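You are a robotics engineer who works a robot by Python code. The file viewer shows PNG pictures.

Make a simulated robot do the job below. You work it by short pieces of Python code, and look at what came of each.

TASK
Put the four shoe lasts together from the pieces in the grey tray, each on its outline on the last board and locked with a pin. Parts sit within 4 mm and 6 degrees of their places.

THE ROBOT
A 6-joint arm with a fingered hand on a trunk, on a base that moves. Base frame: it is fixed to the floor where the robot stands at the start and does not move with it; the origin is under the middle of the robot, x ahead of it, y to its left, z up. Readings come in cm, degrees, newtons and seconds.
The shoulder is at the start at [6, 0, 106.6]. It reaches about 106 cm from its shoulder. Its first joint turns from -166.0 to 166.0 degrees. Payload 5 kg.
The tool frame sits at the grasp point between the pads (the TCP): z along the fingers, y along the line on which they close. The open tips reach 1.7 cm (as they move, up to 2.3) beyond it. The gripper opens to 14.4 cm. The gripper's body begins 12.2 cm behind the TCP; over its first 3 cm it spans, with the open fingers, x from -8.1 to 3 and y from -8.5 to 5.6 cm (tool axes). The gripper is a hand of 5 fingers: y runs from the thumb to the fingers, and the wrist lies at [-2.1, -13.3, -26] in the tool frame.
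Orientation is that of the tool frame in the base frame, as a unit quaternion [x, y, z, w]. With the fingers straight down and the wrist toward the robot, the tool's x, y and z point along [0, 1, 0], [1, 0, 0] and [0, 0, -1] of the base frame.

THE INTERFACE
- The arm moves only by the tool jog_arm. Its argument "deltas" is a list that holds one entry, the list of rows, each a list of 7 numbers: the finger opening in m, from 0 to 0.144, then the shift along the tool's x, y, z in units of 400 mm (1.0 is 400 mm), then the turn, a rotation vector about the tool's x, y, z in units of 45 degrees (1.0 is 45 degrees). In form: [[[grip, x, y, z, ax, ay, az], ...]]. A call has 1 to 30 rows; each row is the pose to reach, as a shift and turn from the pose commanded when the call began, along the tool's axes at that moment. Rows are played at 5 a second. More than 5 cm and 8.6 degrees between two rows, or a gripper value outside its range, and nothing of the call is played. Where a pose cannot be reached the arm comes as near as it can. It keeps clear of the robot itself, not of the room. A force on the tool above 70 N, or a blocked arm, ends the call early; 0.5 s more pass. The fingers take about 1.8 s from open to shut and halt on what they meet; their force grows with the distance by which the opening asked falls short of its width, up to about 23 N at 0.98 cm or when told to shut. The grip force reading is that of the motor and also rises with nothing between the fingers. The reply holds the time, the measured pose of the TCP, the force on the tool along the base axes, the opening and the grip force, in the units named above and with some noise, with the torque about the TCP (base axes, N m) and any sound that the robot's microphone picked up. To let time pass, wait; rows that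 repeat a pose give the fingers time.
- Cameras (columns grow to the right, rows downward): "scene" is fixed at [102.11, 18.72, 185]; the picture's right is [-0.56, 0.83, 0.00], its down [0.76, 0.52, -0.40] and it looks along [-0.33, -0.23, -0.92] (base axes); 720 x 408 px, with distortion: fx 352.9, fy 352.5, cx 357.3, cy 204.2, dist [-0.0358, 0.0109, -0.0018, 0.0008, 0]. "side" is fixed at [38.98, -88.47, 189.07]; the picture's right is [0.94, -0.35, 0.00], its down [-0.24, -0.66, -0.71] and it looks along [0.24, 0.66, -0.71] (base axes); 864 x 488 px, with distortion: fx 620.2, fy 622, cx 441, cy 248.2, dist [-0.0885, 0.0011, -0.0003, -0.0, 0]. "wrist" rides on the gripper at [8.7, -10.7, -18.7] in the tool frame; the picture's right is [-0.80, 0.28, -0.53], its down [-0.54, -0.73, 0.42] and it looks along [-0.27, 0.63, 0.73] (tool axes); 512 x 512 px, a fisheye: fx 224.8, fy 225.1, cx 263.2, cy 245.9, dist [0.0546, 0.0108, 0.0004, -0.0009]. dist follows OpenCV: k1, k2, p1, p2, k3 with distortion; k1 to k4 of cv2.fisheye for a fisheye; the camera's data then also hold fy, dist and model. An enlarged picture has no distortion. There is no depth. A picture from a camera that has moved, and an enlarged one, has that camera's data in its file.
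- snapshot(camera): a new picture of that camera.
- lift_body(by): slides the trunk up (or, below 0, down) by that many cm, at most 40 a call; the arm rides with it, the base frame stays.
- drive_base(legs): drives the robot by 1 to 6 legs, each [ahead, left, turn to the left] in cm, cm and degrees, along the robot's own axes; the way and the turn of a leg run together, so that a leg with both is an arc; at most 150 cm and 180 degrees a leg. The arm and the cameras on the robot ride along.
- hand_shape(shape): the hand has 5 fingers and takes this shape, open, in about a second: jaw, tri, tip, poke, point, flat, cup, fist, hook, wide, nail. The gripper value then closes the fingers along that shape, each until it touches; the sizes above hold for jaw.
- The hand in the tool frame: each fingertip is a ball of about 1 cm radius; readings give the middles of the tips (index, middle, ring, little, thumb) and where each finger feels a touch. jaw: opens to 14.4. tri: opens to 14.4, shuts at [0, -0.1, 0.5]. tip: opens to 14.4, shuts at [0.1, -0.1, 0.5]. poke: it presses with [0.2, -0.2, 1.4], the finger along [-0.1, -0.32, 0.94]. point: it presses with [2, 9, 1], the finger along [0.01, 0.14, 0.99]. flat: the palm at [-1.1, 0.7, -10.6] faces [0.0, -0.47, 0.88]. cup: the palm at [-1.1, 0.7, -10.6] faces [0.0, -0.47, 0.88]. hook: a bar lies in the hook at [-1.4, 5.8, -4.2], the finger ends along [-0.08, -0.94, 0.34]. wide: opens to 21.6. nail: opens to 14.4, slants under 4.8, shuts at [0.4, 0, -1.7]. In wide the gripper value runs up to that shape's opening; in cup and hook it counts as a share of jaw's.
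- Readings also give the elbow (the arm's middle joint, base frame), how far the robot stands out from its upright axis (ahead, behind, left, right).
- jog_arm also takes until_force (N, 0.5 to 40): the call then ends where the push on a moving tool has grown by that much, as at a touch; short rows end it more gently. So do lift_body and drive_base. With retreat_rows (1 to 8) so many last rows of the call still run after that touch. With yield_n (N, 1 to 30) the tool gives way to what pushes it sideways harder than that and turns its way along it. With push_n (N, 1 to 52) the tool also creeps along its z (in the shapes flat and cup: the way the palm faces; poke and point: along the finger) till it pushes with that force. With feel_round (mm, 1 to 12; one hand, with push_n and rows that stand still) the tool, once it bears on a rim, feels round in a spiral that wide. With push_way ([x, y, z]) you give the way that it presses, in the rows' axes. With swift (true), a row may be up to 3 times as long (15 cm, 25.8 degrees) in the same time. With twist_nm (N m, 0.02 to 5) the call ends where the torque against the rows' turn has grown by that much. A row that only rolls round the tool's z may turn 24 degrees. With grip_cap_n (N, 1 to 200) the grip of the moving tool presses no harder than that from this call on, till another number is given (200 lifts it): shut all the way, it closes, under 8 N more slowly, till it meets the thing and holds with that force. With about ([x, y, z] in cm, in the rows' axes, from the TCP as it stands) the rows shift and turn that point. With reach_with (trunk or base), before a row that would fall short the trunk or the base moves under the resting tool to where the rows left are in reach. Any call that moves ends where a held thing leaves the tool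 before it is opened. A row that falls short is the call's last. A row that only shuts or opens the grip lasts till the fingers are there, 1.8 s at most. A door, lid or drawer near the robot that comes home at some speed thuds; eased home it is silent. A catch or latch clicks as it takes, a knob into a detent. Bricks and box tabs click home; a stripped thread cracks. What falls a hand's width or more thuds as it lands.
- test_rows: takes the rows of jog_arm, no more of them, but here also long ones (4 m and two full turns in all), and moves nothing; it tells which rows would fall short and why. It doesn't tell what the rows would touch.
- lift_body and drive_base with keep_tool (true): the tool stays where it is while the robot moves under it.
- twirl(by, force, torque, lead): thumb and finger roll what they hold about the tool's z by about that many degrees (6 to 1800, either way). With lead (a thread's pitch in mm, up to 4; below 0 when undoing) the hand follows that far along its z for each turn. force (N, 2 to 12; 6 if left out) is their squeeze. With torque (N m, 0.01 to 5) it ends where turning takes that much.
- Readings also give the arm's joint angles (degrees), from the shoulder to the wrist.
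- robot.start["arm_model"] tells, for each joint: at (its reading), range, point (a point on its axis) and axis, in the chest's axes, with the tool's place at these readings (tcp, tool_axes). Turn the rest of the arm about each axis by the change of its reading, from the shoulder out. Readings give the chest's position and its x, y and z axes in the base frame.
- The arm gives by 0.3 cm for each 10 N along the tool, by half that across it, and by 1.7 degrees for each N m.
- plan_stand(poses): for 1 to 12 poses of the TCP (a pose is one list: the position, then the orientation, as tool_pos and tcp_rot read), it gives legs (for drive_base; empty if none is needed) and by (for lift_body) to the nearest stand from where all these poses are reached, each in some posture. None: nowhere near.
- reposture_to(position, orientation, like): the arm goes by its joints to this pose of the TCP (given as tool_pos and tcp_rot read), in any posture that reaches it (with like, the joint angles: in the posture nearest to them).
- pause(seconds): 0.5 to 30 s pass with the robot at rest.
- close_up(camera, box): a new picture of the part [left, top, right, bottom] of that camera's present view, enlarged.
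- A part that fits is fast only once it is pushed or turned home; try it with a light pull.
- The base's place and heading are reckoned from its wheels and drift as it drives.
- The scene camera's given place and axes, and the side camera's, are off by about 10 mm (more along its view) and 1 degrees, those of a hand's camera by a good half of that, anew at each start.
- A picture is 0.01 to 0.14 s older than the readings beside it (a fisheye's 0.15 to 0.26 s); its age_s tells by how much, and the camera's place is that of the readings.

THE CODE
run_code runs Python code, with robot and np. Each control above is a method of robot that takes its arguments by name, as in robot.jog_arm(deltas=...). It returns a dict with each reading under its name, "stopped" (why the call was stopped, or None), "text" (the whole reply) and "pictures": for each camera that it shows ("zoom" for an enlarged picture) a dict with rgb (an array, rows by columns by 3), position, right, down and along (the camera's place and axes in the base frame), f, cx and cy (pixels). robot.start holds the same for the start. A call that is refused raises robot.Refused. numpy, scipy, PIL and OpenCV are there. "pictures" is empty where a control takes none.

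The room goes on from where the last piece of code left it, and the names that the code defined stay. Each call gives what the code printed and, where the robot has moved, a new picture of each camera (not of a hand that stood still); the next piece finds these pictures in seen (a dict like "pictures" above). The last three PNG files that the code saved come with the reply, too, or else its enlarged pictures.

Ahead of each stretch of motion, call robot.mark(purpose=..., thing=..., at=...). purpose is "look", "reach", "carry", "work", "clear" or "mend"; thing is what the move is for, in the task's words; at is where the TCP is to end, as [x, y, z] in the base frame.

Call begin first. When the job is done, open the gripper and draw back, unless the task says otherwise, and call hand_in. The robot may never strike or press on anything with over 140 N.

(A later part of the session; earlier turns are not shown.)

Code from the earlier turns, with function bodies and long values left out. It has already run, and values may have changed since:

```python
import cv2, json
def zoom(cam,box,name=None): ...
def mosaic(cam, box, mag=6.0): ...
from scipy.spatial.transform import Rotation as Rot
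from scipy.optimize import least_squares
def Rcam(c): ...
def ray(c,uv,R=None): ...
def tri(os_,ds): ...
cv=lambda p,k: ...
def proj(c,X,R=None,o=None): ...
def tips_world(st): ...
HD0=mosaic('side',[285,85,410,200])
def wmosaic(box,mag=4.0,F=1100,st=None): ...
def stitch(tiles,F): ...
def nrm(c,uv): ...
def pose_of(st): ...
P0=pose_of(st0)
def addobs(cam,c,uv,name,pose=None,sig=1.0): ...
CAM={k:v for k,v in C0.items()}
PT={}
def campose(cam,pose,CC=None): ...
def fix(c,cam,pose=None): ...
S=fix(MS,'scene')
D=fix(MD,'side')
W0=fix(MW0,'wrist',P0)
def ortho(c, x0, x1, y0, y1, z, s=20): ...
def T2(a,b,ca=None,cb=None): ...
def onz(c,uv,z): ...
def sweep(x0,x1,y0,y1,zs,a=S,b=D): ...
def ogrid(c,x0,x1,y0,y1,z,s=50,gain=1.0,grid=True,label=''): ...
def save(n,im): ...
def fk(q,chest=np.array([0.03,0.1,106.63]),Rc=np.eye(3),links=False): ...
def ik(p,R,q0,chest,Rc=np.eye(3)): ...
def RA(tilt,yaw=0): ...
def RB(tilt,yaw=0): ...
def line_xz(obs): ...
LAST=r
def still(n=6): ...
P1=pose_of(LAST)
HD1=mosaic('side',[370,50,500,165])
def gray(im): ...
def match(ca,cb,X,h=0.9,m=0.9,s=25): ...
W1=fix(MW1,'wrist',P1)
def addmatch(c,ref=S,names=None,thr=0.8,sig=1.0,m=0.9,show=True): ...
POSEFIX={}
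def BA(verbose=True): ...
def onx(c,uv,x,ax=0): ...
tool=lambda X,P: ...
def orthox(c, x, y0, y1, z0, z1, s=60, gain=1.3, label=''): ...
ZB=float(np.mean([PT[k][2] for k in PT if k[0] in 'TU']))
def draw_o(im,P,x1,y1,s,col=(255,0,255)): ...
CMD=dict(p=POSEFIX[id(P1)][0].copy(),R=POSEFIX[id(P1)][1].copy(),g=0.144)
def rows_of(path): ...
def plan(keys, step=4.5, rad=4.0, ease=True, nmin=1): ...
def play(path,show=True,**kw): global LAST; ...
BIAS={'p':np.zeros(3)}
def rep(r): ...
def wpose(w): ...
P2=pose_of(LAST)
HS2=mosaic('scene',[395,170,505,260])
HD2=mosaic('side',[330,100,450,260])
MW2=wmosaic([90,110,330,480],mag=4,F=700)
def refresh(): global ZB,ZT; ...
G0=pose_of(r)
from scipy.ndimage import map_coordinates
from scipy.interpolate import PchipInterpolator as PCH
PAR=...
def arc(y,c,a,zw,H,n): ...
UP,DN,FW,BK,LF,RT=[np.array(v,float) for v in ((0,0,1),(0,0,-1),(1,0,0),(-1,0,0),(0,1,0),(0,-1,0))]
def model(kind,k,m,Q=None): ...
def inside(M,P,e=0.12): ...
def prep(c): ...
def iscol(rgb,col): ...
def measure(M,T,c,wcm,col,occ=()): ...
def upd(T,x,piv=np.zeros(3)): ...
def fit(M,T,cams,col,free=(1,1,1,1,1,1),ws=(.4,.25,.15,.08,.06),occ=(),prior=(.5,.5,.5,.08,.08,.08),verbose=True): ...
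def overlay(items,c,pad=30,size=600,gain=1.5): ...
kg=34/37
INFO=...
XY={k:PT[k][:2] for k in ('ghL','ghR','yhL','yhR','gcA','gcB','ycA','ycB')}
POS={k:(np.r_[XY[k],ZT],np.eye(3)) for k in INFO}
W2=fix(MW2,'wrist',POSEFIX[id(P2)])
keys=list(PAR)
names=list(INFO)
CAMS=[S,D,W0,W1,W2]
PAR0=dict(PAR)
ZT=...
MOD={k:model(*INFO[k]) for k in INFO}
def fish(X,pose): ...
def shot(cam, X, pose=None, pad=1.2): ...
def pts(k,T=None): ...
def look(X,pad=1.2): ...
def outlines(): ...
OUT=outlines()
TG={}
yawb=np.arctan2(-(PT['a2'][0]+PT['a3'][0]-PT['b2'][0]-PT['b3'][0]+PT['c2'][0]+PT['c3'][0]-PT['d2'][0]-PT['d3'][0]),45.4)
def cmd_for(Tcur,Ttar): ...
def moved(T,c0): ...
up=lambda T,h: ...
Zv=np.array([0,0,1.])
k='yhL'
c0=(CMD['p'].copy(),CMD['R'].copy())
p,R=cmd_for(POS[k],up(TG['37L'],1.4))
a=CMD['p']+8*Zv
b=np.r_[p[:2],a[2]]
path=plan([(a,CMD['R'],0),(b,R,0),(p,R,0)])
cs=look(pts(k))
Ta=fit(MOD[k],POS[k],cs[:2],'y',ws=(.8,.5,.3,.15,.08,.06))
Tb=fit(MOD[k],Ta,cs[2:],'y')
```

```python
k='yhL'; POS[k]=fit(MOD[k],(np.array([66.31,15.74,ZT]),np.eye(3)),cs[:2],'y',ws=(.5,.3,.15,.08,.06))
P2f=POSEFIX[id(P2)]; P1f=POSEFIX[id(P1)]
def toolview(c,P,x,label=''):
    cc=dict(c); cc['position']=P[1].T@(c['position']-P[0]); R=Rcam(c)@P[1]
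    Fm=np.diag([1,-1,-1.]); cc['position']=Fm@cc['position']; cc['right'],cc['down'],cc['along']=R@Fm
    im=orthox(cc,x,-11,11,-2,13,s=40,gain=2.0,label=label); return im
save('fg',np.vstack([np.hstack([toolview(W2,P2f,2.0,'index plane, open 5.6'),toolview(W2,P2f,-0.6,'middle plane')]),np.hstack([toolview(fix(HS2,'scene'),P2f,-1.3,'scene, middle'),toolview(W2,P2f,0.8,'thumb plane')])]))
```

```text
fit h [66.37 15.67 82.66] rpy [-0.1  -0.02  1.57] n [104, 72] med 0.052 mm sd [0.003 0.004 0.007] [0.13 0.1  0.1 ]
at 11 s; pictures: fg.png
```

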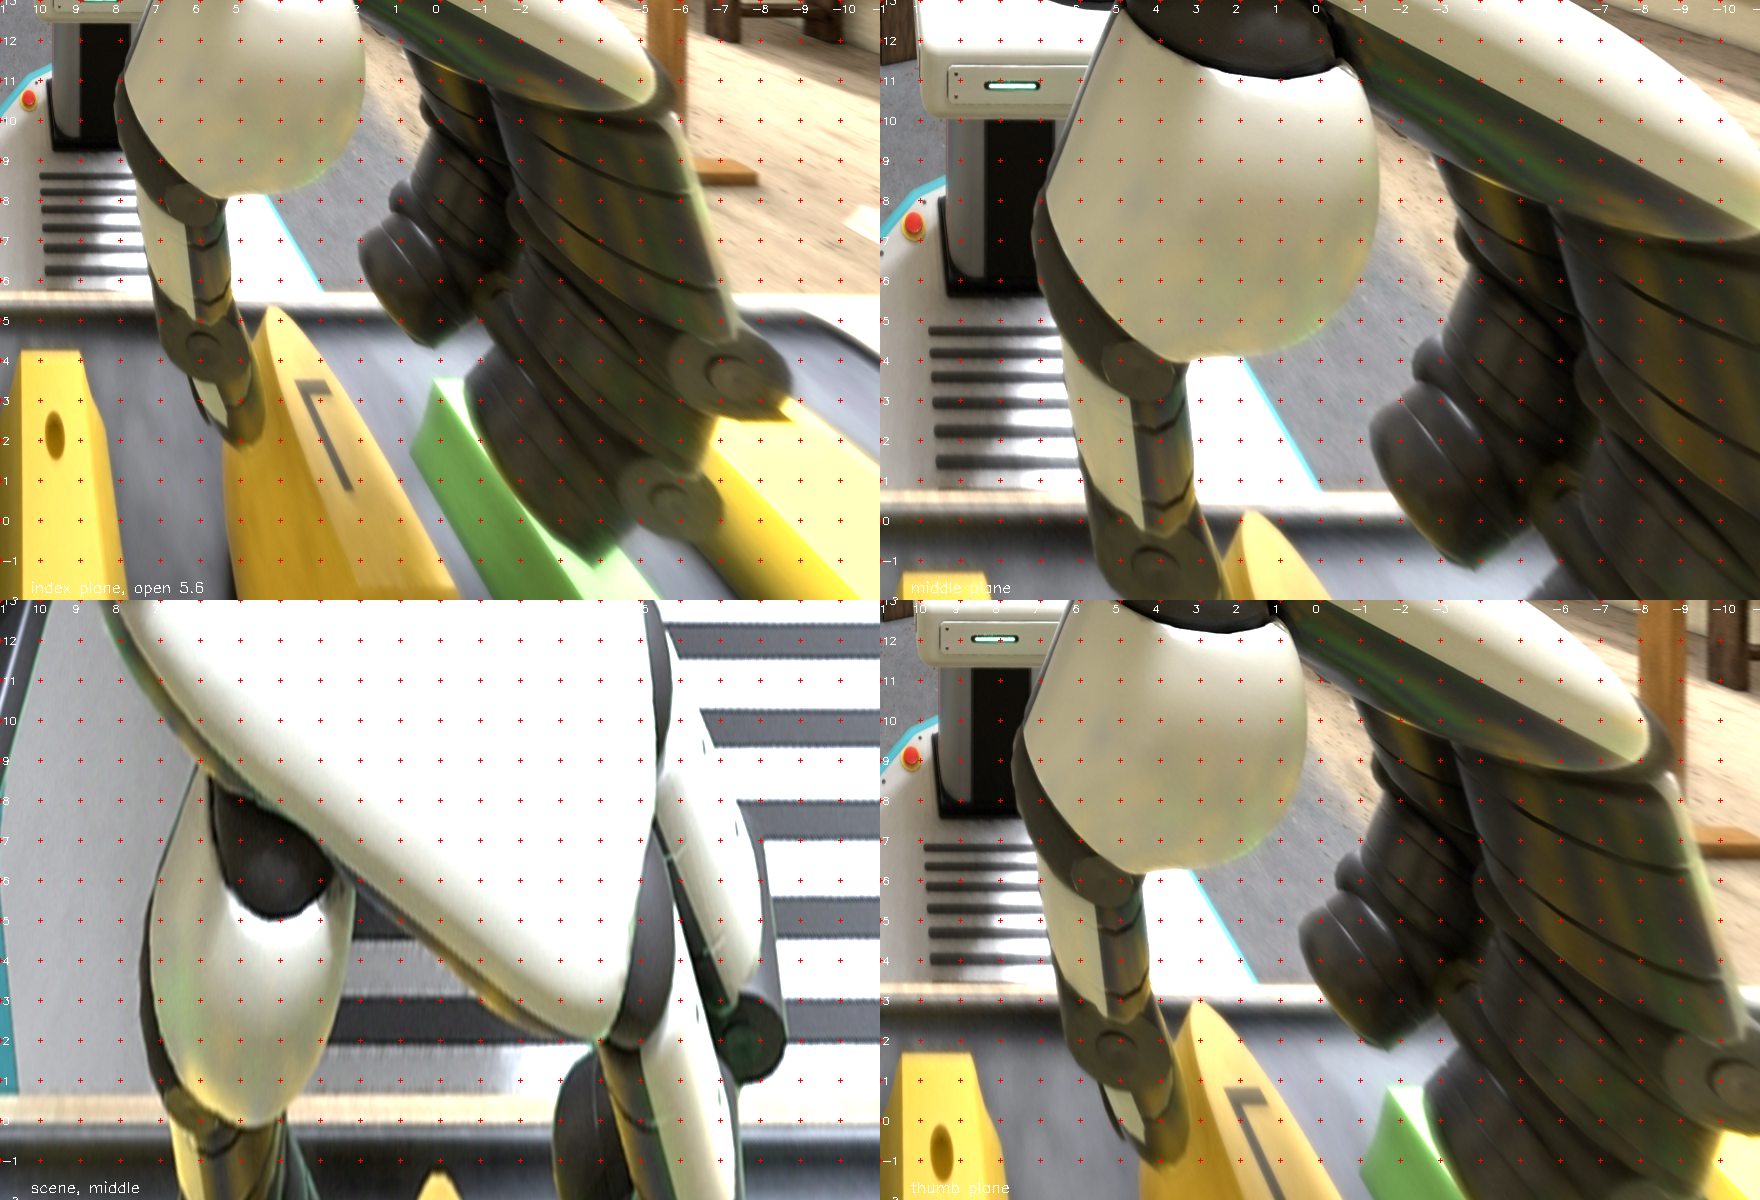

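```python
D1=fix(HD1,'side'); D0=fix(HD0,'side'); P0f=POSEFIX[id(P0)]
def tx(c,uv,P,x):
    o=P[1].T@(c['position']-P[0]); d=P[1].T@ray(c,uv); return (o+d*(x-o[0])/d[0]).round(2)
for nm,uv,x in (('mid PIP',(648,395),-2.3),('mid DIP',(650,490),-2.2),('thumb IP',(185,542),-1.1),('thumb MCP',(220,413),-0.9)): print(nm,tx(D1,uv,P1f,x))
D2=fix(HD2,'side'); S2=fix(HS2,'scene')
for nm,uv,x in (('mid PIP',(332,728),-2.35),('mid DIP',(329,779),-2.3),('ring PIP bottom',(258,692),-4.2)): print(nm,tx(D2,uv,P2f,x))
gx=np.mgrid[-7:11:.1,-4.6:4.6:.1,0.05:8.2:.1].reshape(3,-1).T
SURF={}
for k in INFO:
    ins=inside(MOD[k],gx,e=0); P=gx[ins]
    if k in('yhL','ymB','ytA','ycB'): print(k,'vol',round(len(P)/1000),'com',P.mean(0).round(2))
    sh=P[~inside(MOD[k],P,e=0.22)]; SURF[k]=sh[np.random.default_rng(0).permutation(len(sh))[:12000]]
th=np.linspace(0,6.28,16)
PINS={n:PT[n][:2].copy() for n in ('p1','p2','p3','p4')}
def pinpts(xy): return np.array([[xy[0]+r*np.cos(t),xy[1]+r*np.sin(t),ZT+z] for z in np.arange(0,6.4,.2) for t in th for r in [0.9 if z<3 else .35 if z<4.8 else .7]])
def capsules(op,shape='tri'):
    t=op/2+1.0; u=(t-3.8)/4.4; C=[]
    mix=lambda a,b:np.array(a)+(np.array(b)-np.array(a))*u
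    def finger(x,dip,pip,zt,nm): 
        a=np.array([x,t,zt]); b=np.r_[x,dip]; c=np.r_[x,pip]; C.extend([(a,b,.9,nm),(b,c,1.0,nm),(c,np.array([x,4.2,-9.5]),1.05,nm)])
    xi,xm=(1.3,-1.28) if shape=='tri' else (1.0,-1.6) if shape=='jaw' else (.2,None)
    finger(xi,mix((5.15,-1.25),(8.3,-1.6)),mix((6.65,-4.15),(7.9,-4.9)),.45,'index')
    if xm: finger(xm,mix((5.6,-.9),(9.2,-1.3)),mix((7.3,-4.0),(8.9,-4.9)),.5,'middle')
    if shape=='jaw':
        finger(-3.9,mix((5.3,-1.6),(8.8,-2.0)),mix((6.8,-4.5),(8.3,-5.3)),0,'ring'); finger(-6.1,mix((4.9,-3.9),(7.5,-4.5)),mix((5.9,-6.5),(6.7,-7)),-2.0,'little')
    else:
        for x,h in ((-3.8,4.9),(-5.9,6.4))+(((-1.7,4.5),) if shape=='tip' else ()):
            C.extend([(np.array([x,0,-h]),np.array([x,3.1,-h+.7]),1.0,'curled'),(np.array([x,0,-h]),np.array([x,-1,-h-3]),1.0,'curled')])
    a=np.array([0,-t-.1,.35]); b=np.r_[0,mix((-5.0,-2.0),(-7.9,-2.3))]; C.extend([(a,b,.95,'thumb'),(b,np.r_[0,mix((-5.5,-6),(-7.2,-6.3))],1.15,'thumb')])
    return C
def clearance(p,R,op,shape='tri',held=None,poses=None,pins=None):
    poses=poses or POS; pins=PINS if pins is None else pins; out={}
    obj={k:poses[k][0]+SURF[k]@poses[k][1].T for k in poses if np.linalg.norm(poses[k][0]-p)<22}
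    obj.update({n:pinpts(xy) for n,xy in pins.items() if np.linalg.norm(xy-p[:2])<15})
    for k,P in obj.items():
        Q=(P-p)@R; best=(9,'')
        for a,b,r,nm in capsules(op,shape):
            if k==held and nm!='curled': continue
            t=np.clip((Q-a)@(b-a)/((b-a)@(b-a)),0,1); d=np.linalg.norm(Q-a-t[:,None]*(b-a),axis=1).min()-r
            if d<best[0]: best=(round(float(d),2),nm)
        if best[0]<0.8: out[k]=best
    return out
def gpose(k,loc,tilt=0,T=None):
    T=T or POS[k]; kk,m=INFO[k][1:]
    return T[0]+T[1]@np.array([loc[0]*kk,loc[1]*kk*m,loc[2]]), T[1]@RB(tilt)
for k in ('yhL','ghL','yhR','ghR'): print(k,'jaw',clearance(*gpose(k,(-1.7,0,2.4)),6.16*INFO[k][1]+1.2,'jaw',k))
print('ghR tri',[clearance(*gpose('ghR',(x,0,z),t),6.8,'tri','ghR') for x,z,t in ((-1.0,3.4,0),(-1.3,3.0,-8))])
for k in ('gmB','gmA','ymB','ymA'): print(k,[clearance(*gpose(k,(4.6,-.12,z)),7.2*INFO[k][1]+.9,'tri',k) for z in (2.3,2.9)])
for k in ('gtB','gtA','ytA','ytB'): print(k,clearance(*gpose(k,(1.7,-.52,1.65)),7.4*INFO[k][1]+.9,'tri',k))
for k in ('gcA','gcB','ycB','ycA'): print(k,clearance(*gpose(k,(3,0,2.7)),4.6,'tri',k))
```

```text
mid PIP [-2.3   9.   -5.71]
mid DIP [-2.2   9.28 -1.75]
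thumb IP [-1.1  -7.22 -2.81]
thumb MCP [-0.9  -5.71 -7.43]
mid PIP [-2.35  7.32 -4.77]
mid DIP [-2.3   5.84 -0.93]
ring PIP bottom [-4.2   3.86 -4.17]
yhL vol 242 com [-2.02  0.02  2.95]
ymB vol 265 com [ 5.04 -0.19  2.09]
ytA vol 105 com [ 2.11 -0.55  1.42]
ycB vol 113 com [3.03 0.   1.42]
yhL jaw {'gcA': (0.41, 'middle')}
ghL jaw {'ytB': (-0.31, 'middle')}
yhR jaw {'gtB': (-0.03, 'middle')}
ghR jaw {'ymB': (-0.24, 'thumb'), 'p3': (-0.7, 'middle')}
ghR tri [{'ghR': (-0.21, 'curled'), 'ymB': (0.25, 'thumb'), 'p3': (0.27, 'middle')}, {'ghR': (-0.18, 'curled'), 'ymB': (0.09, 'thumb'), 'p3': (0.29, 'middle')}]
gmB [{'ycA': (0.51, 'middle')}, {'ycA': (0.73, 'middle')}]
gmA [{'ytA': (-0.5, 'middle'), 'ytB': (0.19, 'thumb')}, {'ytA': (-0.03, 'middle'), 'ytB': (0.48, 'thumb')}]
ymB [{'ghR': (-0.88, 'middle'), 'gtB': (-0.24, 'thumb')}, {'ghR': (-0.71, 'middle'), 'gtB': (0.13, 'thumb')}]
ymA [{'gtA': (-0.52, 'middle')}, {'gtA': (-0.08, 'middle')}]
gtB {'yhR': (-0.31, 'thumb'), 'ymB': (-0.93, 'index')}
gtA {'ymA': (-1.08, 'thumb')}
ytA {'gmA': (-0.79, 'thumb'), 'p1': (-0.98, 'middle')}
ytB {'ghL': (-0.43, 'thumb'), 'gmA': (-0.92, 'middle')}
gcA {'yhL': (0.68, 'thumb'), 'ymA': (-0.26, 'middle')}
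gcB {'yhR': (-0.74, 'middle')}
ycB {'ghL': (-0.36, 'middle')}
ycA {'yhL': (-0.65, 'middle')}
at 11 s; pictures: none, as the robot has not moved
```

```python
def capsules(op,shape='tri'):
    t=op/2+1.0; u=(t-3.8)/4.4; C=[]
    mix=lambda a,b:np.array(a)+(np.array(b)-np.array(a))*u
    def finger(x,dip,pip,zt,nm): 
        a=np.array([x,t,zt]); b=np.r_[x,dip]; c=np.r_[x,pip]; C.extend([(a,b,.9,nm),(b,c,1.0,nm),(c,np.array([x,4.2,-9.5]),1.05,nm)])
    xi,xm=(1.3,-1.28) if shape=='tri' else (1.0,-1.6) if shape=='jaw' else (.2,None)
    finger(xi,mix((5.15,-1.25),(8.3,-1.7)),mix((6.65,-4.6),(7.9,-5.4)),.45,'index')
    if xm: finger(xm,mix((5.75,-.95),(9.25,-1.6)),mix((7.3,-4.7),(9.0,-5.6)),.5,'middle')
    if shape=='jaw':
        finger(-3.9,mix((5.4,-1.6),(8.8,-2.1)),mix((6.8,-5),(8.3,-5.8)),0,'ring'); finger(-6.1,mix((4.9,-3.9),(7.5,-4.5)),mix((5.9,-6.5),(6.7,-7)),-2.0,'little')
    else:
        for x,h in ((-3.8,5.4),(-5.9,6.5))+(((-1.7,5.0),) if shape=='tip' else ()):
            C.extend([(np.array([x,0,-h]),np.array([x,3.1,-h+.7]),1.0,'curled'),(np.array([x,0,-h]),np.array([x,-1,-h-2.5]),1.0,'curled')])
    a=np.array([0,-t-.1,.35]); b=np.r_[0,mix((-5.0,-2.0),(-7.3,-2.7))]; C.extend([(a,b,.95,'thumb'),(b,np.r_[0,mix((-5.3,-6.3),(-5.8,-7.3))],1.15,'thumb')])
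    return C
def gpose(k,loc,tilt=0,roll=0,T=None):
    # loc: where the middle of the fingertips is to be, in the piece's frame; roll>0 lifts the finger side
    T=T or POS[k]; kk,m=INFO[k][1:]; R=T[1]@Rot.from_euler('x',-roll,degrees=True).as_matrix()@RB(tilt)
    return T[0]+T[1]@np.array([loc[0]*kk,loc[1]*kk*m,loc[2]])-R@np.array([0,0,.45]), R
# where the first touches lay on the heel: a check of the hand against the cameras' frame
Tg=(np.array([66.31,15.74,82.65]),Rot.from_euler('z',-1.0,degrees=True).as_matrix())
for t in ([1.22,1.78,0.82],[-0.87,1.51,0.78],[0.14,-1.9,0.64]): print(((G0[0]+G0[1]@np.array(t)-Tg[0])@Tg[1]).round(2))
for k in ('yhL','ghL','yhR'): print(k,'jaw',[(z,ro,clearance(*gpose(k,(-1.7,0,z),roll=ro),6.16*INFO[k][1]+.5,'jaw',k)) for z,ro in ((2.0,0),(2.3,0),(2.0,7))])
print('ghR tri',[clearance(*gpose('ghR',(x,0,z),t),5.9,'tri','ghR') for x,z,t in ((-1.1,2.8,0),(-1.3,2.5,-6))])
for k in ('gmB','gmA','ymB','ymA'): print(k,[(z,ro,clearance(*gpose(k,(4.8,-.14,z),roll=ro),7.25*INFO[k][1]+.4,'tri',k)) for z,ro in ((2.0,0),(2.4,0),(2.0,7))])
```

```text
[-2.16 -1.84  6.02]
[-4.25 -1.59  6.07]
[-3.29  1.83  6.19]
yhL jaw [(2.0, 0, {'gcA': (0.6, 'middle')}), (2.3, 0, {'gcA': (0.7, 'middle')}), (2.0, 7, {})]
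ghL jaw [(2.0, 0, {'ytB': (-0.16, 'middle')}), (2.3, 0, {'ytB': (0.07, 'middle')}), (2.0, 7, {'ytB': (0.5, 'middle')})]
yhR jaw [(2.0, 0, {'gtB': (0.14, 'middle')}), (2.3, 0, {'gtB': (0.37, 'middle')}), (2.0, 7, {})]
ghR tri [{'ghR': (0.14, 'curled'), 'ymB': (0.48, 'thumb'), 'p3': (0.18, 'middle')}, {'ghR': (0.15, 'curled'), 'ymB': (0.32, 'thumb'), 'p3': (0.33, 'middle')}]
gmB [(2.0, 0, {'ycA': (0.65, 'middle')}), (2.4, 0, {'ycA': (0.77, 'middle')}), (2.0, 7, {})]
gmA [(2.0, 0, {'ytA': (-0.24, 'middle'), 'ytB': (0.49, 'thumb')}), (2.4, 0, {'ytA': (0.08, 'middle'), 'ytB': (0.67, 'thumb')}), (2.0, 7, {'ytA': (0.31, 'middle'), 'ytB': (0.29, 'thumb')})]
ymB [(2.0, 0, {'ghR': (-0.75, 'middle'), 'gtB': (0.1, 'thumb')}), (2.4, 0, {'ghR': (-0.64, 'middle'), 'gtB': (0.32, 'thumb')}), (2.0, 7, {'ghR': (-0.3, 'middle'), 'gtB': (-0.16, 'thumb')})]
ymA [(2.0, 0, {'gtA': (-0.23, 'middle')}), (2.4, 0, {'gtA': (0.05, 'middle')}), (2.0, 7, {'gtA': (0.27, 'middle')})]
at 11 s; pictures: none, as the robot has not moved
```

```python
k='yhL'; p,R=gpose(k,(-1.75,0,2.0),roll=4)
robot.mark(purpose='mend',thing='heel piece of last 37 L',at=p.tolist())
r=robot.hand_shape(shape='jaw'); LAST=r; pm,Rm=pose_of(r); print(pm,CMD['p'],np.degrees(Rot.from_matrix(Rm@CMD['R'].T).as_rotvec()).round(2))
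CMD.update(p=pm,R=Rm,g=0.144); BIAS['p']=np.zeros(3)
op=0.069
a=p+[0,0,7.5]
path=[(q,Q,op+0.006) for q,Q,_ in plan([(a,R,op)],step=0.7)]
path+=[(a,R,op+0.004)]
c0=dict(CMD); CMD.update(p=a,R=R,g=op+0.004); path+=plan([(p,R,op)],step=2.5); CMD.update(c0)
print(len(path))
r=play(path,until_force=6,grip_cap_n=200)
cs=look(pts(k),pad=3.5)
save('ov',np.hstack([overlay([(MOD[k],POS[k],'y')],c,size=600,pad=140) for c in cs]))
```

```text
[63.   15.26 94.43] [63.18531701 15.34593775 94.3989858 ] [-0.16 -0.21 -0.75]
11
t 17.0 stop None pos [64.59 15.79 85.  ] err [-0.02  0.13 -0.1 ] [ 0.21 -0.05 -0.42] F [0.4, -0.6, -0.7] M [-0.02, -0.02, 0.03] open 6.87 gf 0.1
   tips [[0.88, 4.36, 0.54], [-1.59, 4.52, 0.46]] [-0.08, -4.6, 0.31] q [-35.3, 17.8, 0.0, 122.3, -59.0, 82.7, 121.6] chest z 106.67
   > joints allow a turn about the tool's z of: [100.0, -60.0]
at 17 s; pictures: scene, wrist, side, ov.png
```

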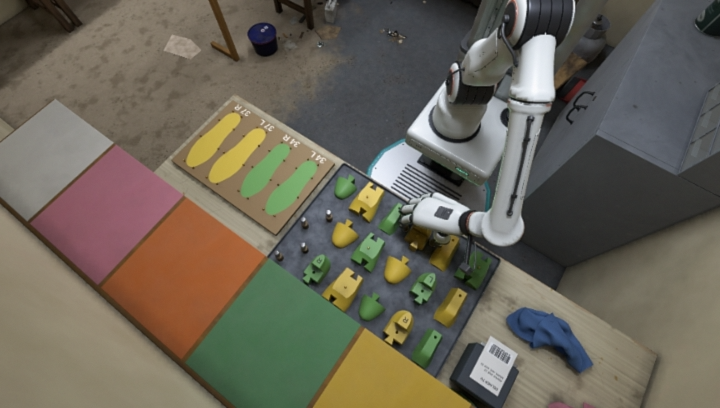

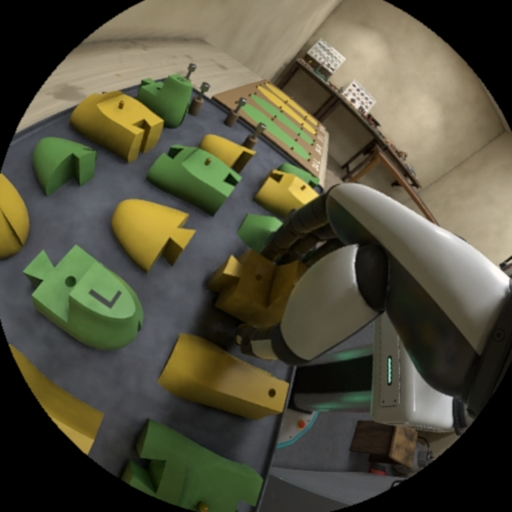

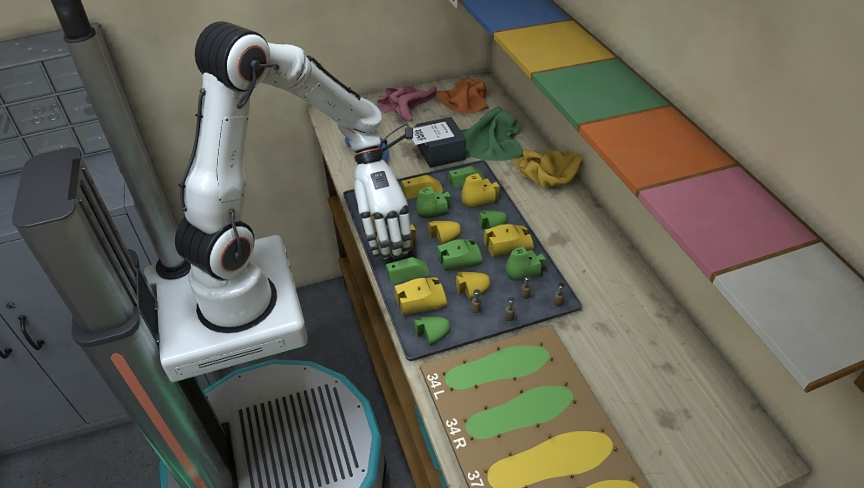

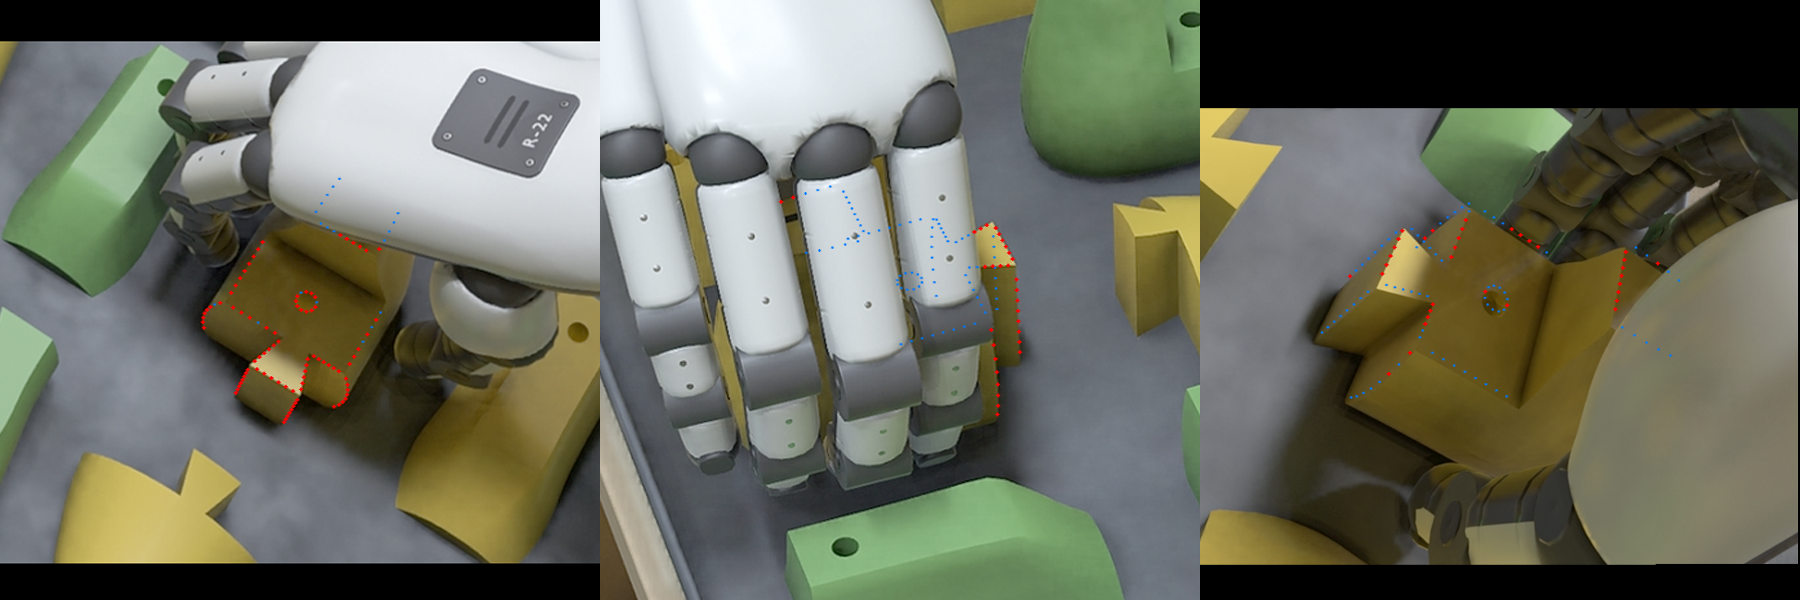

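```python
def hold(g,n=1): return [(CMD['p'].copy(),CMD['R'].copy(),g)]*n
r=play(hold(0.048,3)); print(r['fingertips'])
cs=look(pts(k)); Ta=fit(MOD[k],POS[k],cs[:2],'y'); Tb=fit(MOD[k],POS[k],cs[2:],'y')
```

```text
t 18.7 stop None pos [64.57 15.78 85.02] err [-0.04  0.12 -0.08] [ 0.32  0.18 -0.43] F [0.0, -0.1, -0.1] M [-0.06, -0.02, -0.01] open 5.22 gf 12.2
   tips [[0.9, 3.73, 0.57], [-1.55, 3.56, 0.62]] [0.03, -3.74, 0.33] q [-35.3, 17.8, 0.0, 122.3, -59.1, 82.8, 121.7] chest z 106.67
   > mean force: [-0.07, 0.0, 0.19]
   > touch: [[0.99, 2.94, 0.5], [-1.5, 2.82, 0.53], -, -, [0.12, -2.97, 0.15]]
   > joints allow a turn about the tool's z of: [100.0, -60.0]
[[0.9, 3.73, 0.57], [-1.55, 3.56, 0.62], [-3.84, 3.01, 0.22], [-6.01, 3.36, -1.85], [0.03, -3.74, 0.33]]
  fit h [66.38 15.83 82.65] rpy [-0.08 -0.06  1.2 ] n [94, 36] med 0.071 mm sd [0.005 0.005 0.012] [0.19 0.18 0.12]
  fit h [66.33 15.92 82.7 ] rpy [0.46 0.07 1.22] n [92] med 0.036 mm sd [0.01  0.021 0.026] [0.23 0.15 0.14]
at 19 s; pictures: scene, wrist, side, 139_zoom.png, 140_zoom.png, 141_zoom.png
```

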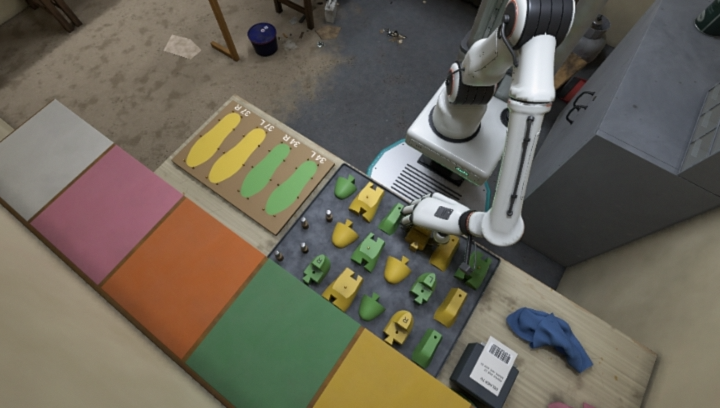

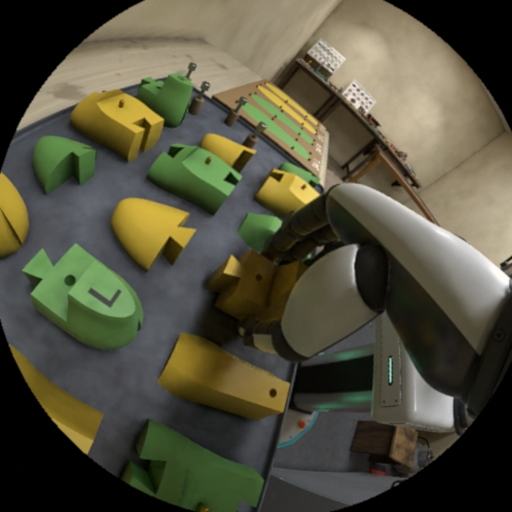

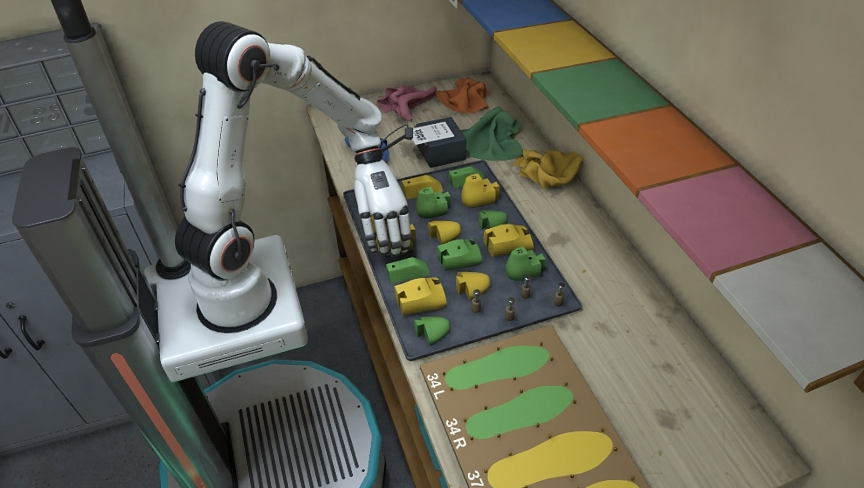

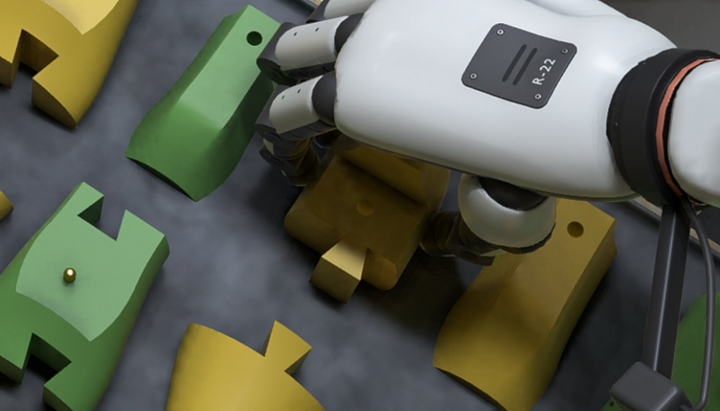

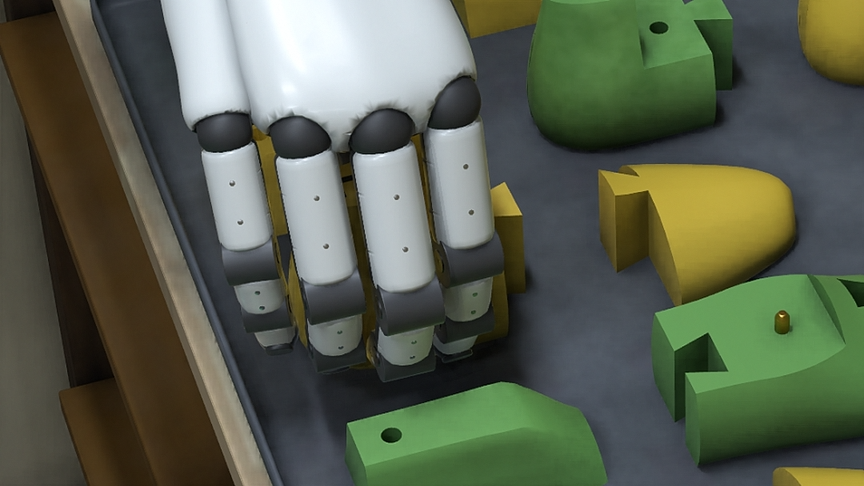

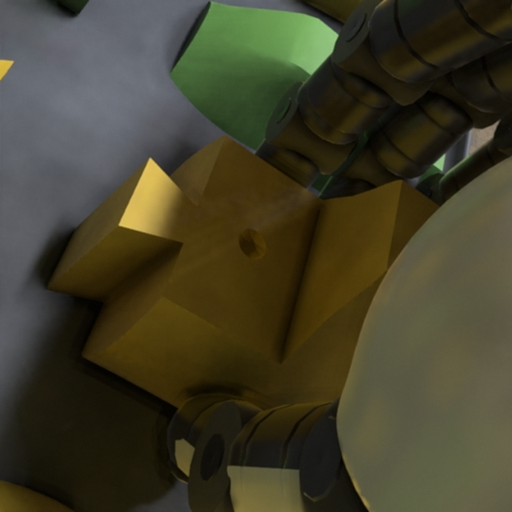

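```python
def carry(k,Ttar,zc,g=None,first=(0.4,1.2),via=None):
    g=CMD['g'] if g is None else g
    c0=(CMD['p'].copy(),CMD['R'].copy()); p,R=cmd_for(POS[k],Ttar)
    zt=CMD['p'][2]+zc-POS[k][0][2]
    path=[(c0[0]+h*Zv,c0[1],g) for h in first]
    sv=dict(CMD); CMD.update(p=path[-1][0],g=g)
    keys=[(np.r_[c0[0][:2],zt],c0[1],g)]+[(np.r_[v,zt],R,g) for v in (via or [])]+[(np.r_[p[:2],max(zt,p[2]+.5)],R,g),(p,R,g)]
    path+=plan(keys,step=4.9); CMD.update(sv)
    if len(path)>30:
        r=play(path[:len(path)-26],show=False)
        if r['stopped']: rep(r); return r
        path=path[len(path)-26:]
    r=play(path); POS[k]=moved(POS[k],c0); print('expected',POS[k][0].round(2)); return r
POS[k]=Ta
robot.mark(purpose='carry',thing='heel piece of last 37 L',at=cmd_for(POS[k],TG['37L'])[0].tolist())
r=carry(k,up(TG['37L'],1.3),90.0,g=0.046)
cs=look(pts(k))
Ta=fit(MOD[k],POS[k],cs[:2],'y',ws=(.8,.5,.3,.15,.08,.06)); Tb=fit(MOD[k],Ta,cs[2:],'y')
save('ov',np.hstack([overlay([(MOD[k],T,'y')],c,size=450,pad=80) for c,T in zip(cs,(Ta,Ta,Tb))]))
```

```text
t 23.8 stop None pos [ 66.76 -46.95  87.03] err [-0.25  0.24 -0.27] [ 0.36  0.2  -0.12] F [0.6, 0.5, -2.4] M [-0.03, -0.02, 0.01] open 5.18 gf 13.8
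   tips [[0.9, 3.73, 0.57], [-1.55, 3.56, 0.62]] [0.03, -3.86, 0.4] q [44.1, 27.9, 0.0, 102.7, -68.9, 38.3, 82.3] chest z 106.55
   > touch: [[0.89, 3.02, 0.54], [-1.47, 2.79, 0.41], -, -, [-0.02, -2.9, 0.27]]
   > joints allow a turn about the tool's z of: [110.0, -20.0]
expected [ 68.79 -47.06  84.84]
  fit h [ 68.06 -48.77  82.38] rpy [-1.12 -0.89  0.41] n [59, 4] med 0.118 mm sd [0.01  0.02  0.029] [0.36 0.22 0.19]
  fit h [ 68.66 -46.74  84.76] rpy [ 1.11 -1.51  0.46] n [95] med 0.033 mm sd [0.011 0.02  0.026] [0.23 0.15 0.13]
at 24 s; pictures: scene, wrist, side, ov.png
```

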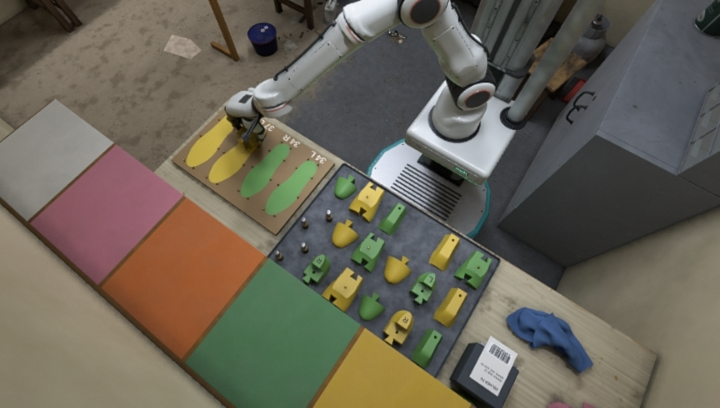

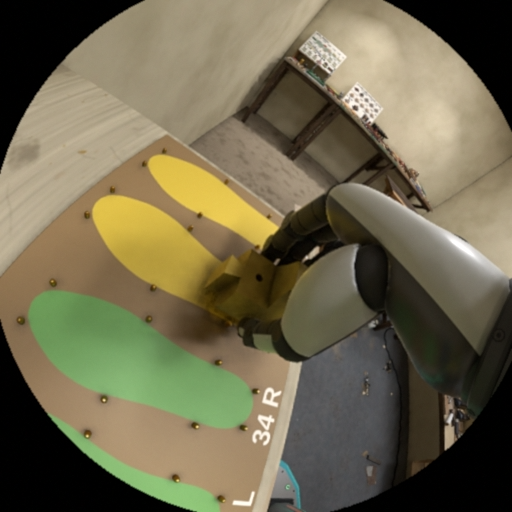

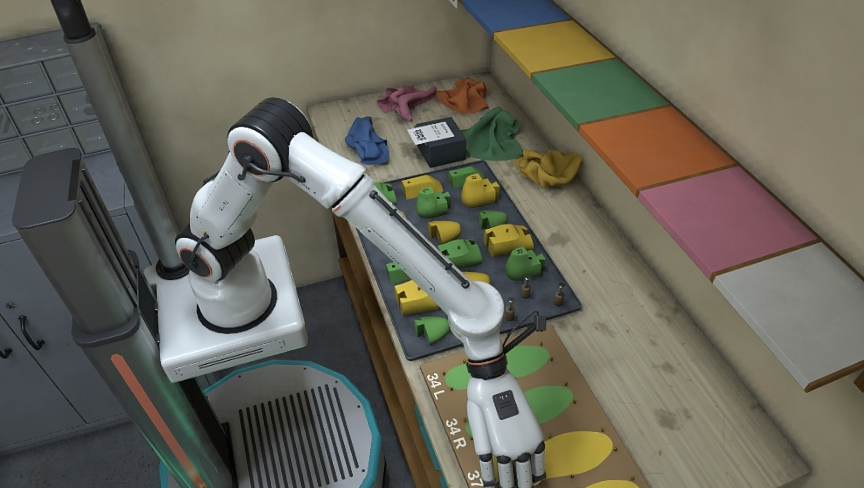

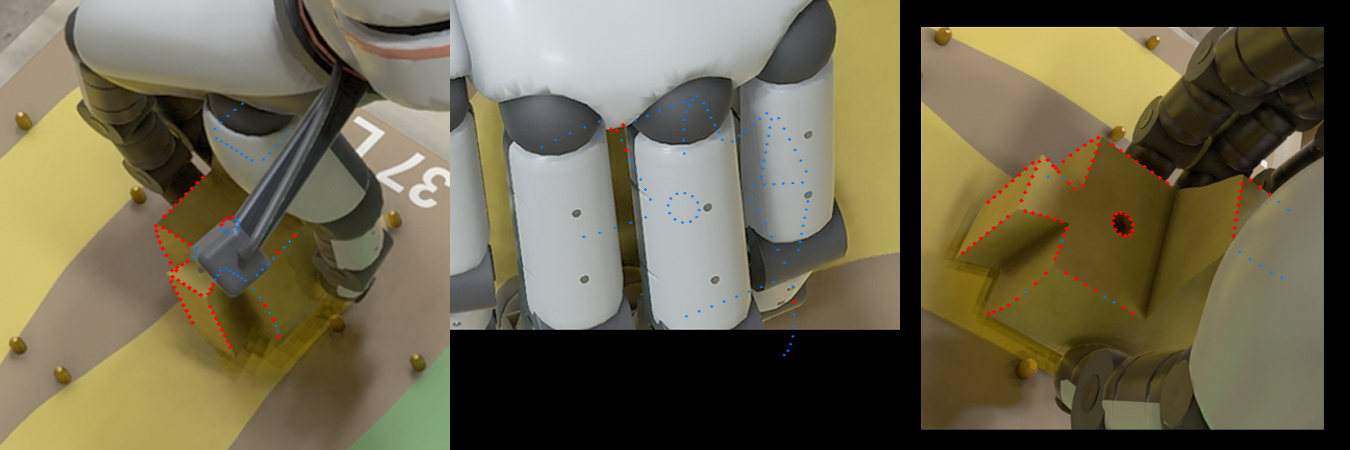

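```python
def board_model():
    s=40; x0,x1,y0,y1=58.6,88.3,-63.5,-20
    O=cv2.GaussianBlur(ortho(S,x0,x1,y0,y1,ZB,s).astype(np.float32),(0,0),1.5)
    gx=cv2.Sobel(O,cv2.CV_32F,1,0)/8; gy=cv2.Sobel(O,cv2.CV_32F,0,1)/8; mag=np.sqrt((gx**2+gy**2).sum(2))
    ch=np.argmax(gx**2+gy**2,2); I,J=np.indices(ch.shape); ux=gx[I,J,ch]; uy=gy[I,J,ch]
    e=cv2.Canny((ux*20).astype(np.int16),(uy*20).astype(np.int16),40,60,L2gradient=True)
    v,u=np.nonzero(e); n=np.c_[ux[v,u],uy[v,u]]; n/=np.linalg.norm(n,axis=1)[:,None]
    f=lambda d:map_coordinates(mag,[v+d*n[:,1],u+d*n[:,0]],order=3)
    a,b,c=f(-1),f(0),f(1); d=np.clip(.5*(a-c)/(a-2*b+c-1e-9),-1,1); u=u+d*n[:,0]; v=v+d*n[:,1]
    P=np.c_[x1-(v+.5)/s,y1-(u+.5)/s,np.full(len(u),ZB)]; T=np.c_[n[:,0],-n[:,1],0*u]
    st=np.array([PT[k][:2] for k in PT if len(k)==2 and k[0] in 'abcd']); ok=np.linalg.norm(P[:,None,:2]-(st-[.1,.1]),axis=2).min(1)>0.85
    P,T=P[ok],T[ok]; keep=[]
    from scipy.spatial import cKDTree
    tr=cKDTree(P); used=np.zeros(len(P),bool)
    for i in range(len(P)):
        if used[i]: continue
        nb=tr.query_ball_point(P[i],0.07)
        if np.abs(T[nb]@T[i]).min()<0.97: continue
        keep.append(i); used[tr.query_ball_point(P[i],0.3)]=True
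    P,T=P[keep],T[keep]; N=np.tile(UP,(len(P),1))
    return dict(P=P,T=T,N1=N,N2=-N,kind='b',k=1,m=1,name=np.array(['b']*len(P)))
BM=board_model(); print(len(BM['P']))
_inside=inside; _iscol=iscol
def inside(M,P,e=0.12): return np.zeros(P.shape[:-1],bool) if M['kind']=='b' else _inside(M,P,e)
def iscol(rgb,col):
    if col=='b':
        r,g,b=rgb[...,0],rgb[...,1],rgb[...,2]; return (g>0.68*r)&(g<0.92*r)&(b>0.45*r)&(b<0.8*r)&(r>60)
    return _iscol(rgb,col)
I3=(np.zeros(3),np.eye(3))
def recam(c,o,R):
    d=dict(c); d['position']=o; d['right'],d['down'],d['along']=R; return d
def locate(c,statics,occ=(),ws=(.5,.3,.15,.08,.06),verbose=True):
    # correct the camera's pose from things at known poses: statics = [(M,T,col)]
    o0,R0_=c['position'].copy(),Rcam(c); x=np.zeros(6); prep(c)
    cam=lambda x:recam(c,o0+x[:3],R0_@Rot.from_rotvec(x[3:]).as_matrix().T)
    for wcm in ws:
        cc=cam(x); ms=[measure(M,T,cc,wcm,col,[(a,b) for a,b,_ in statics if a is not M and a['kind']!='b']+list(occ)) for M,T,col in statics]
        Pw=np.vstack([T[0]+M['P'][m_[0]]@T[1].T for (M,T,_),m_ in zip(statics,ms)]); uv,nv=[np.vstack([m_[i] for m_ in ms]) for i in (1,2)]; w=np.concatenate([m_[3] for m_ in ms])
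        def res(x):
            cc=cam(x); sc=cc['f']/((Pw-cc['position'])@cc['along'])
            return np.r_[((proj(cc,Pw)-uv)*nv).sum(1)/sc*np.sqrt(w)/0.025,x[:3]/.3,x[3:]/.006]
        s=least_squares(res,x,loss='cauchy',f_scale=max(1,wcm/.1)); x=s.x
    if verbose: print('  cam',x[:3].round(2),np.degrees(x[3:]).round(2),'n',[len(m_[0]) for m_ in ms],'med',round(np.median(np.abs(res(x)))*.25,3),'mm sd',np.sqrt(np.diag(np.linalg.inv(s.jac.T@s.jac)))[:3].round(3))
    return cam(x)
def wide():
    P=pose_of(LAST); return fix(wmosaic([70,150,350,440],mag=4,F=800),'wrist',P)
w=wide(); print(w['rgb'].shape)
wc=locate(w,[(BM,I3,'b')],occ=[(MOD[k],POS[k])])
Tb=fit(MOD[k],POS[k],[wc],'y'); Tc=fit(MOD[k],Tb,[wc,cs[0]],'y',ws=(.1,.06))
def toolpose(wc):
    o,R=CAM['wrist']; Rt=Rcam(wc).T@R; return wc['position']-Rt@o,Rt
tp=toolpose(wc); print('tool by vision',tp[0].round(2),'reading',LAST['tool_pos'],'cmd',CMD['p'].round(2),np.degrees(Rot.from_matrix(tp[1]@CMD['R'].T).as_rotvec()).round(2))
near=dict(BM); 
save('ov',overlay([(MOD[k],Tb,'y'),({**BM,**{n:BM[n][np.linalg.norm(BM['P']-Tb[0]-[4,3,0],axis=1)<13] for n in ('P','T','N1','N2','name')}},I3,'b')],wc,size=900))
```

```text
996
(2215, 3430, 3)
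  cam [ 0.27 -0.11  0.14] [-0.01 -0.03 -0.08] n [433] med 0.053 mm sd [0.018 0.008 0.007]
  fit h [ 68.92 -46.86  84.89] rpy [ 1.06 -1.58  0.45] n [89] med 0.035 mm sd [0.011 0.022 0.028] [0.24 0.16 0.14]
  fit h [ 68.92 -46.86  84.89] rpy [ 0.97 -1.54  0.42] n [89, 57] med 0.044 mm sd [0.01  0.019 0.026] [0.18 0.13 0.1 ]
tool by vision [ 67.02 -47.05  87.17] reading [66.76, -46.95, 87.03] cmd [ 67.01 -47.19  87.3 ] [ 0.34  0.16 -0.2 ]
at 24 s; pictures: ov.png
```

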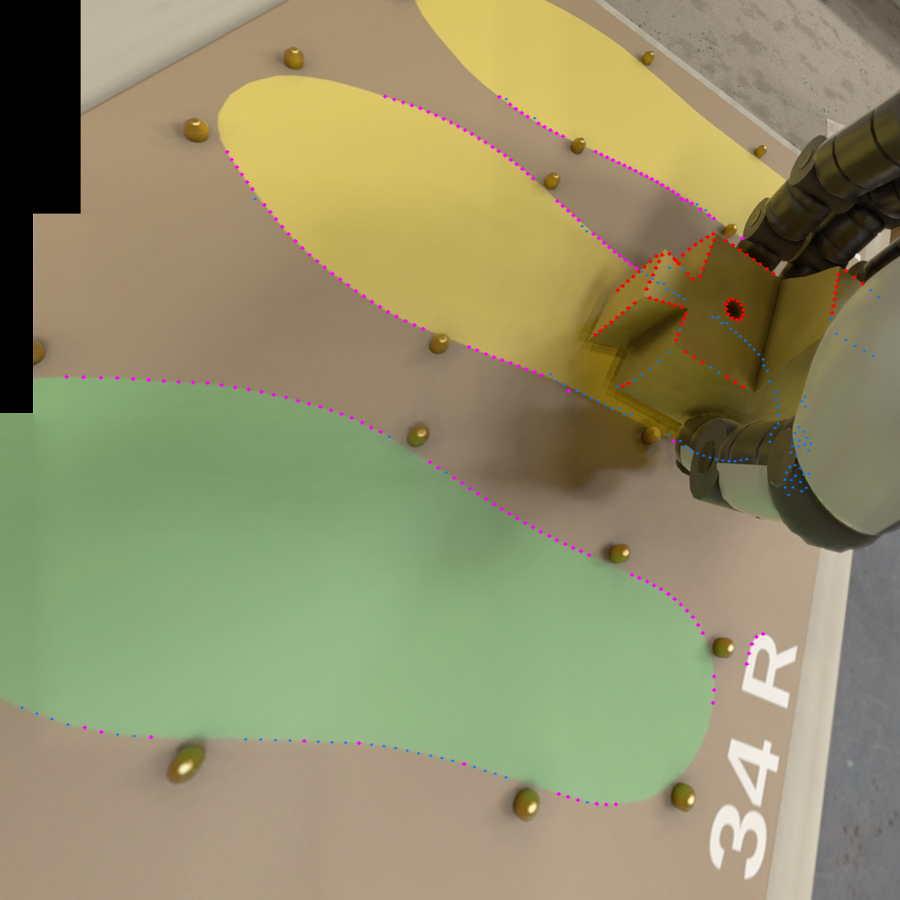

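```python
for n in TG: TG[n]=(TG[n][0],Rot.from_euler('z',-0.25,degrees=True).as_matrix())
CMD['p']=CMD['p']+[0,0.13,-0.1]
def lower(k,Ttar,hs,until=8,show=True):
    c0=(CMD['p'].copy(),CMD['R'].copy()); path=[(*cmd_for(POS[k],up(Ttar,h)),CMD['g']) for h in hs]
    r=play(path,until_force=until,show=show) if until else play(path,show=show)
    POS[k]=moved(POS[k],c0); return r
POS[k]=Tc
r=lower(k,TG['37L'],[1.0,0.6,0.25,0.05,-0.05,-0.05,-0.05])
w=wide(); wc=locate(w,[(BM,I3,'b')],occ=[(MOD[k],POS[k])]); Tb=fit(MOD[k],POS[k],[wc],'y')
save('ov',overlay([(MOD[k],Tb,'y')],wc,size=500,pad=120))
```

```text
t 25.4 stop None pos [ 66.65 -47.16  85.93] err [-0.29  0.04  0.08] [0.53 0.12 0.05] F [-1.5, 0.1, 3.4] M [0.05, -0.03, -0.01] open 5.18 gf 13.8
   tips [[0.9, 3.73, 0.57], [-1.54, 3.48, 0.52]] [0.03, -3.86, 0.4] q [43.4, 29.7, 0.0, 102.2, -72.4, 39.9, 85.0] chest z 106.56
   > mean force: [-0.54, 0.31, 2.61]
   > touch: [[0.89, 3.02, 0.45], [-1.52, 2.73, 0.48], -, -, [0.12, -2.92, 0.3]]
   > joints allow a turn about the tool's z of: [110.0, -30.0]
  cam [ 0.25 -0.01 -0.02] [-0.1   0.01 -0.11] n [419] med 0.046 mm sd [0.018 0.007 0.008]
  fit h [ 68.69 -47.04  83.64] rpy [ 0.26  0.05 -0.56] n [88] med 0.032 mm sd [0.012 0.023 0.028] [0.24 0.17 0.14]
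at 25 s; pictures: scene, wrist, side, ov.png
```

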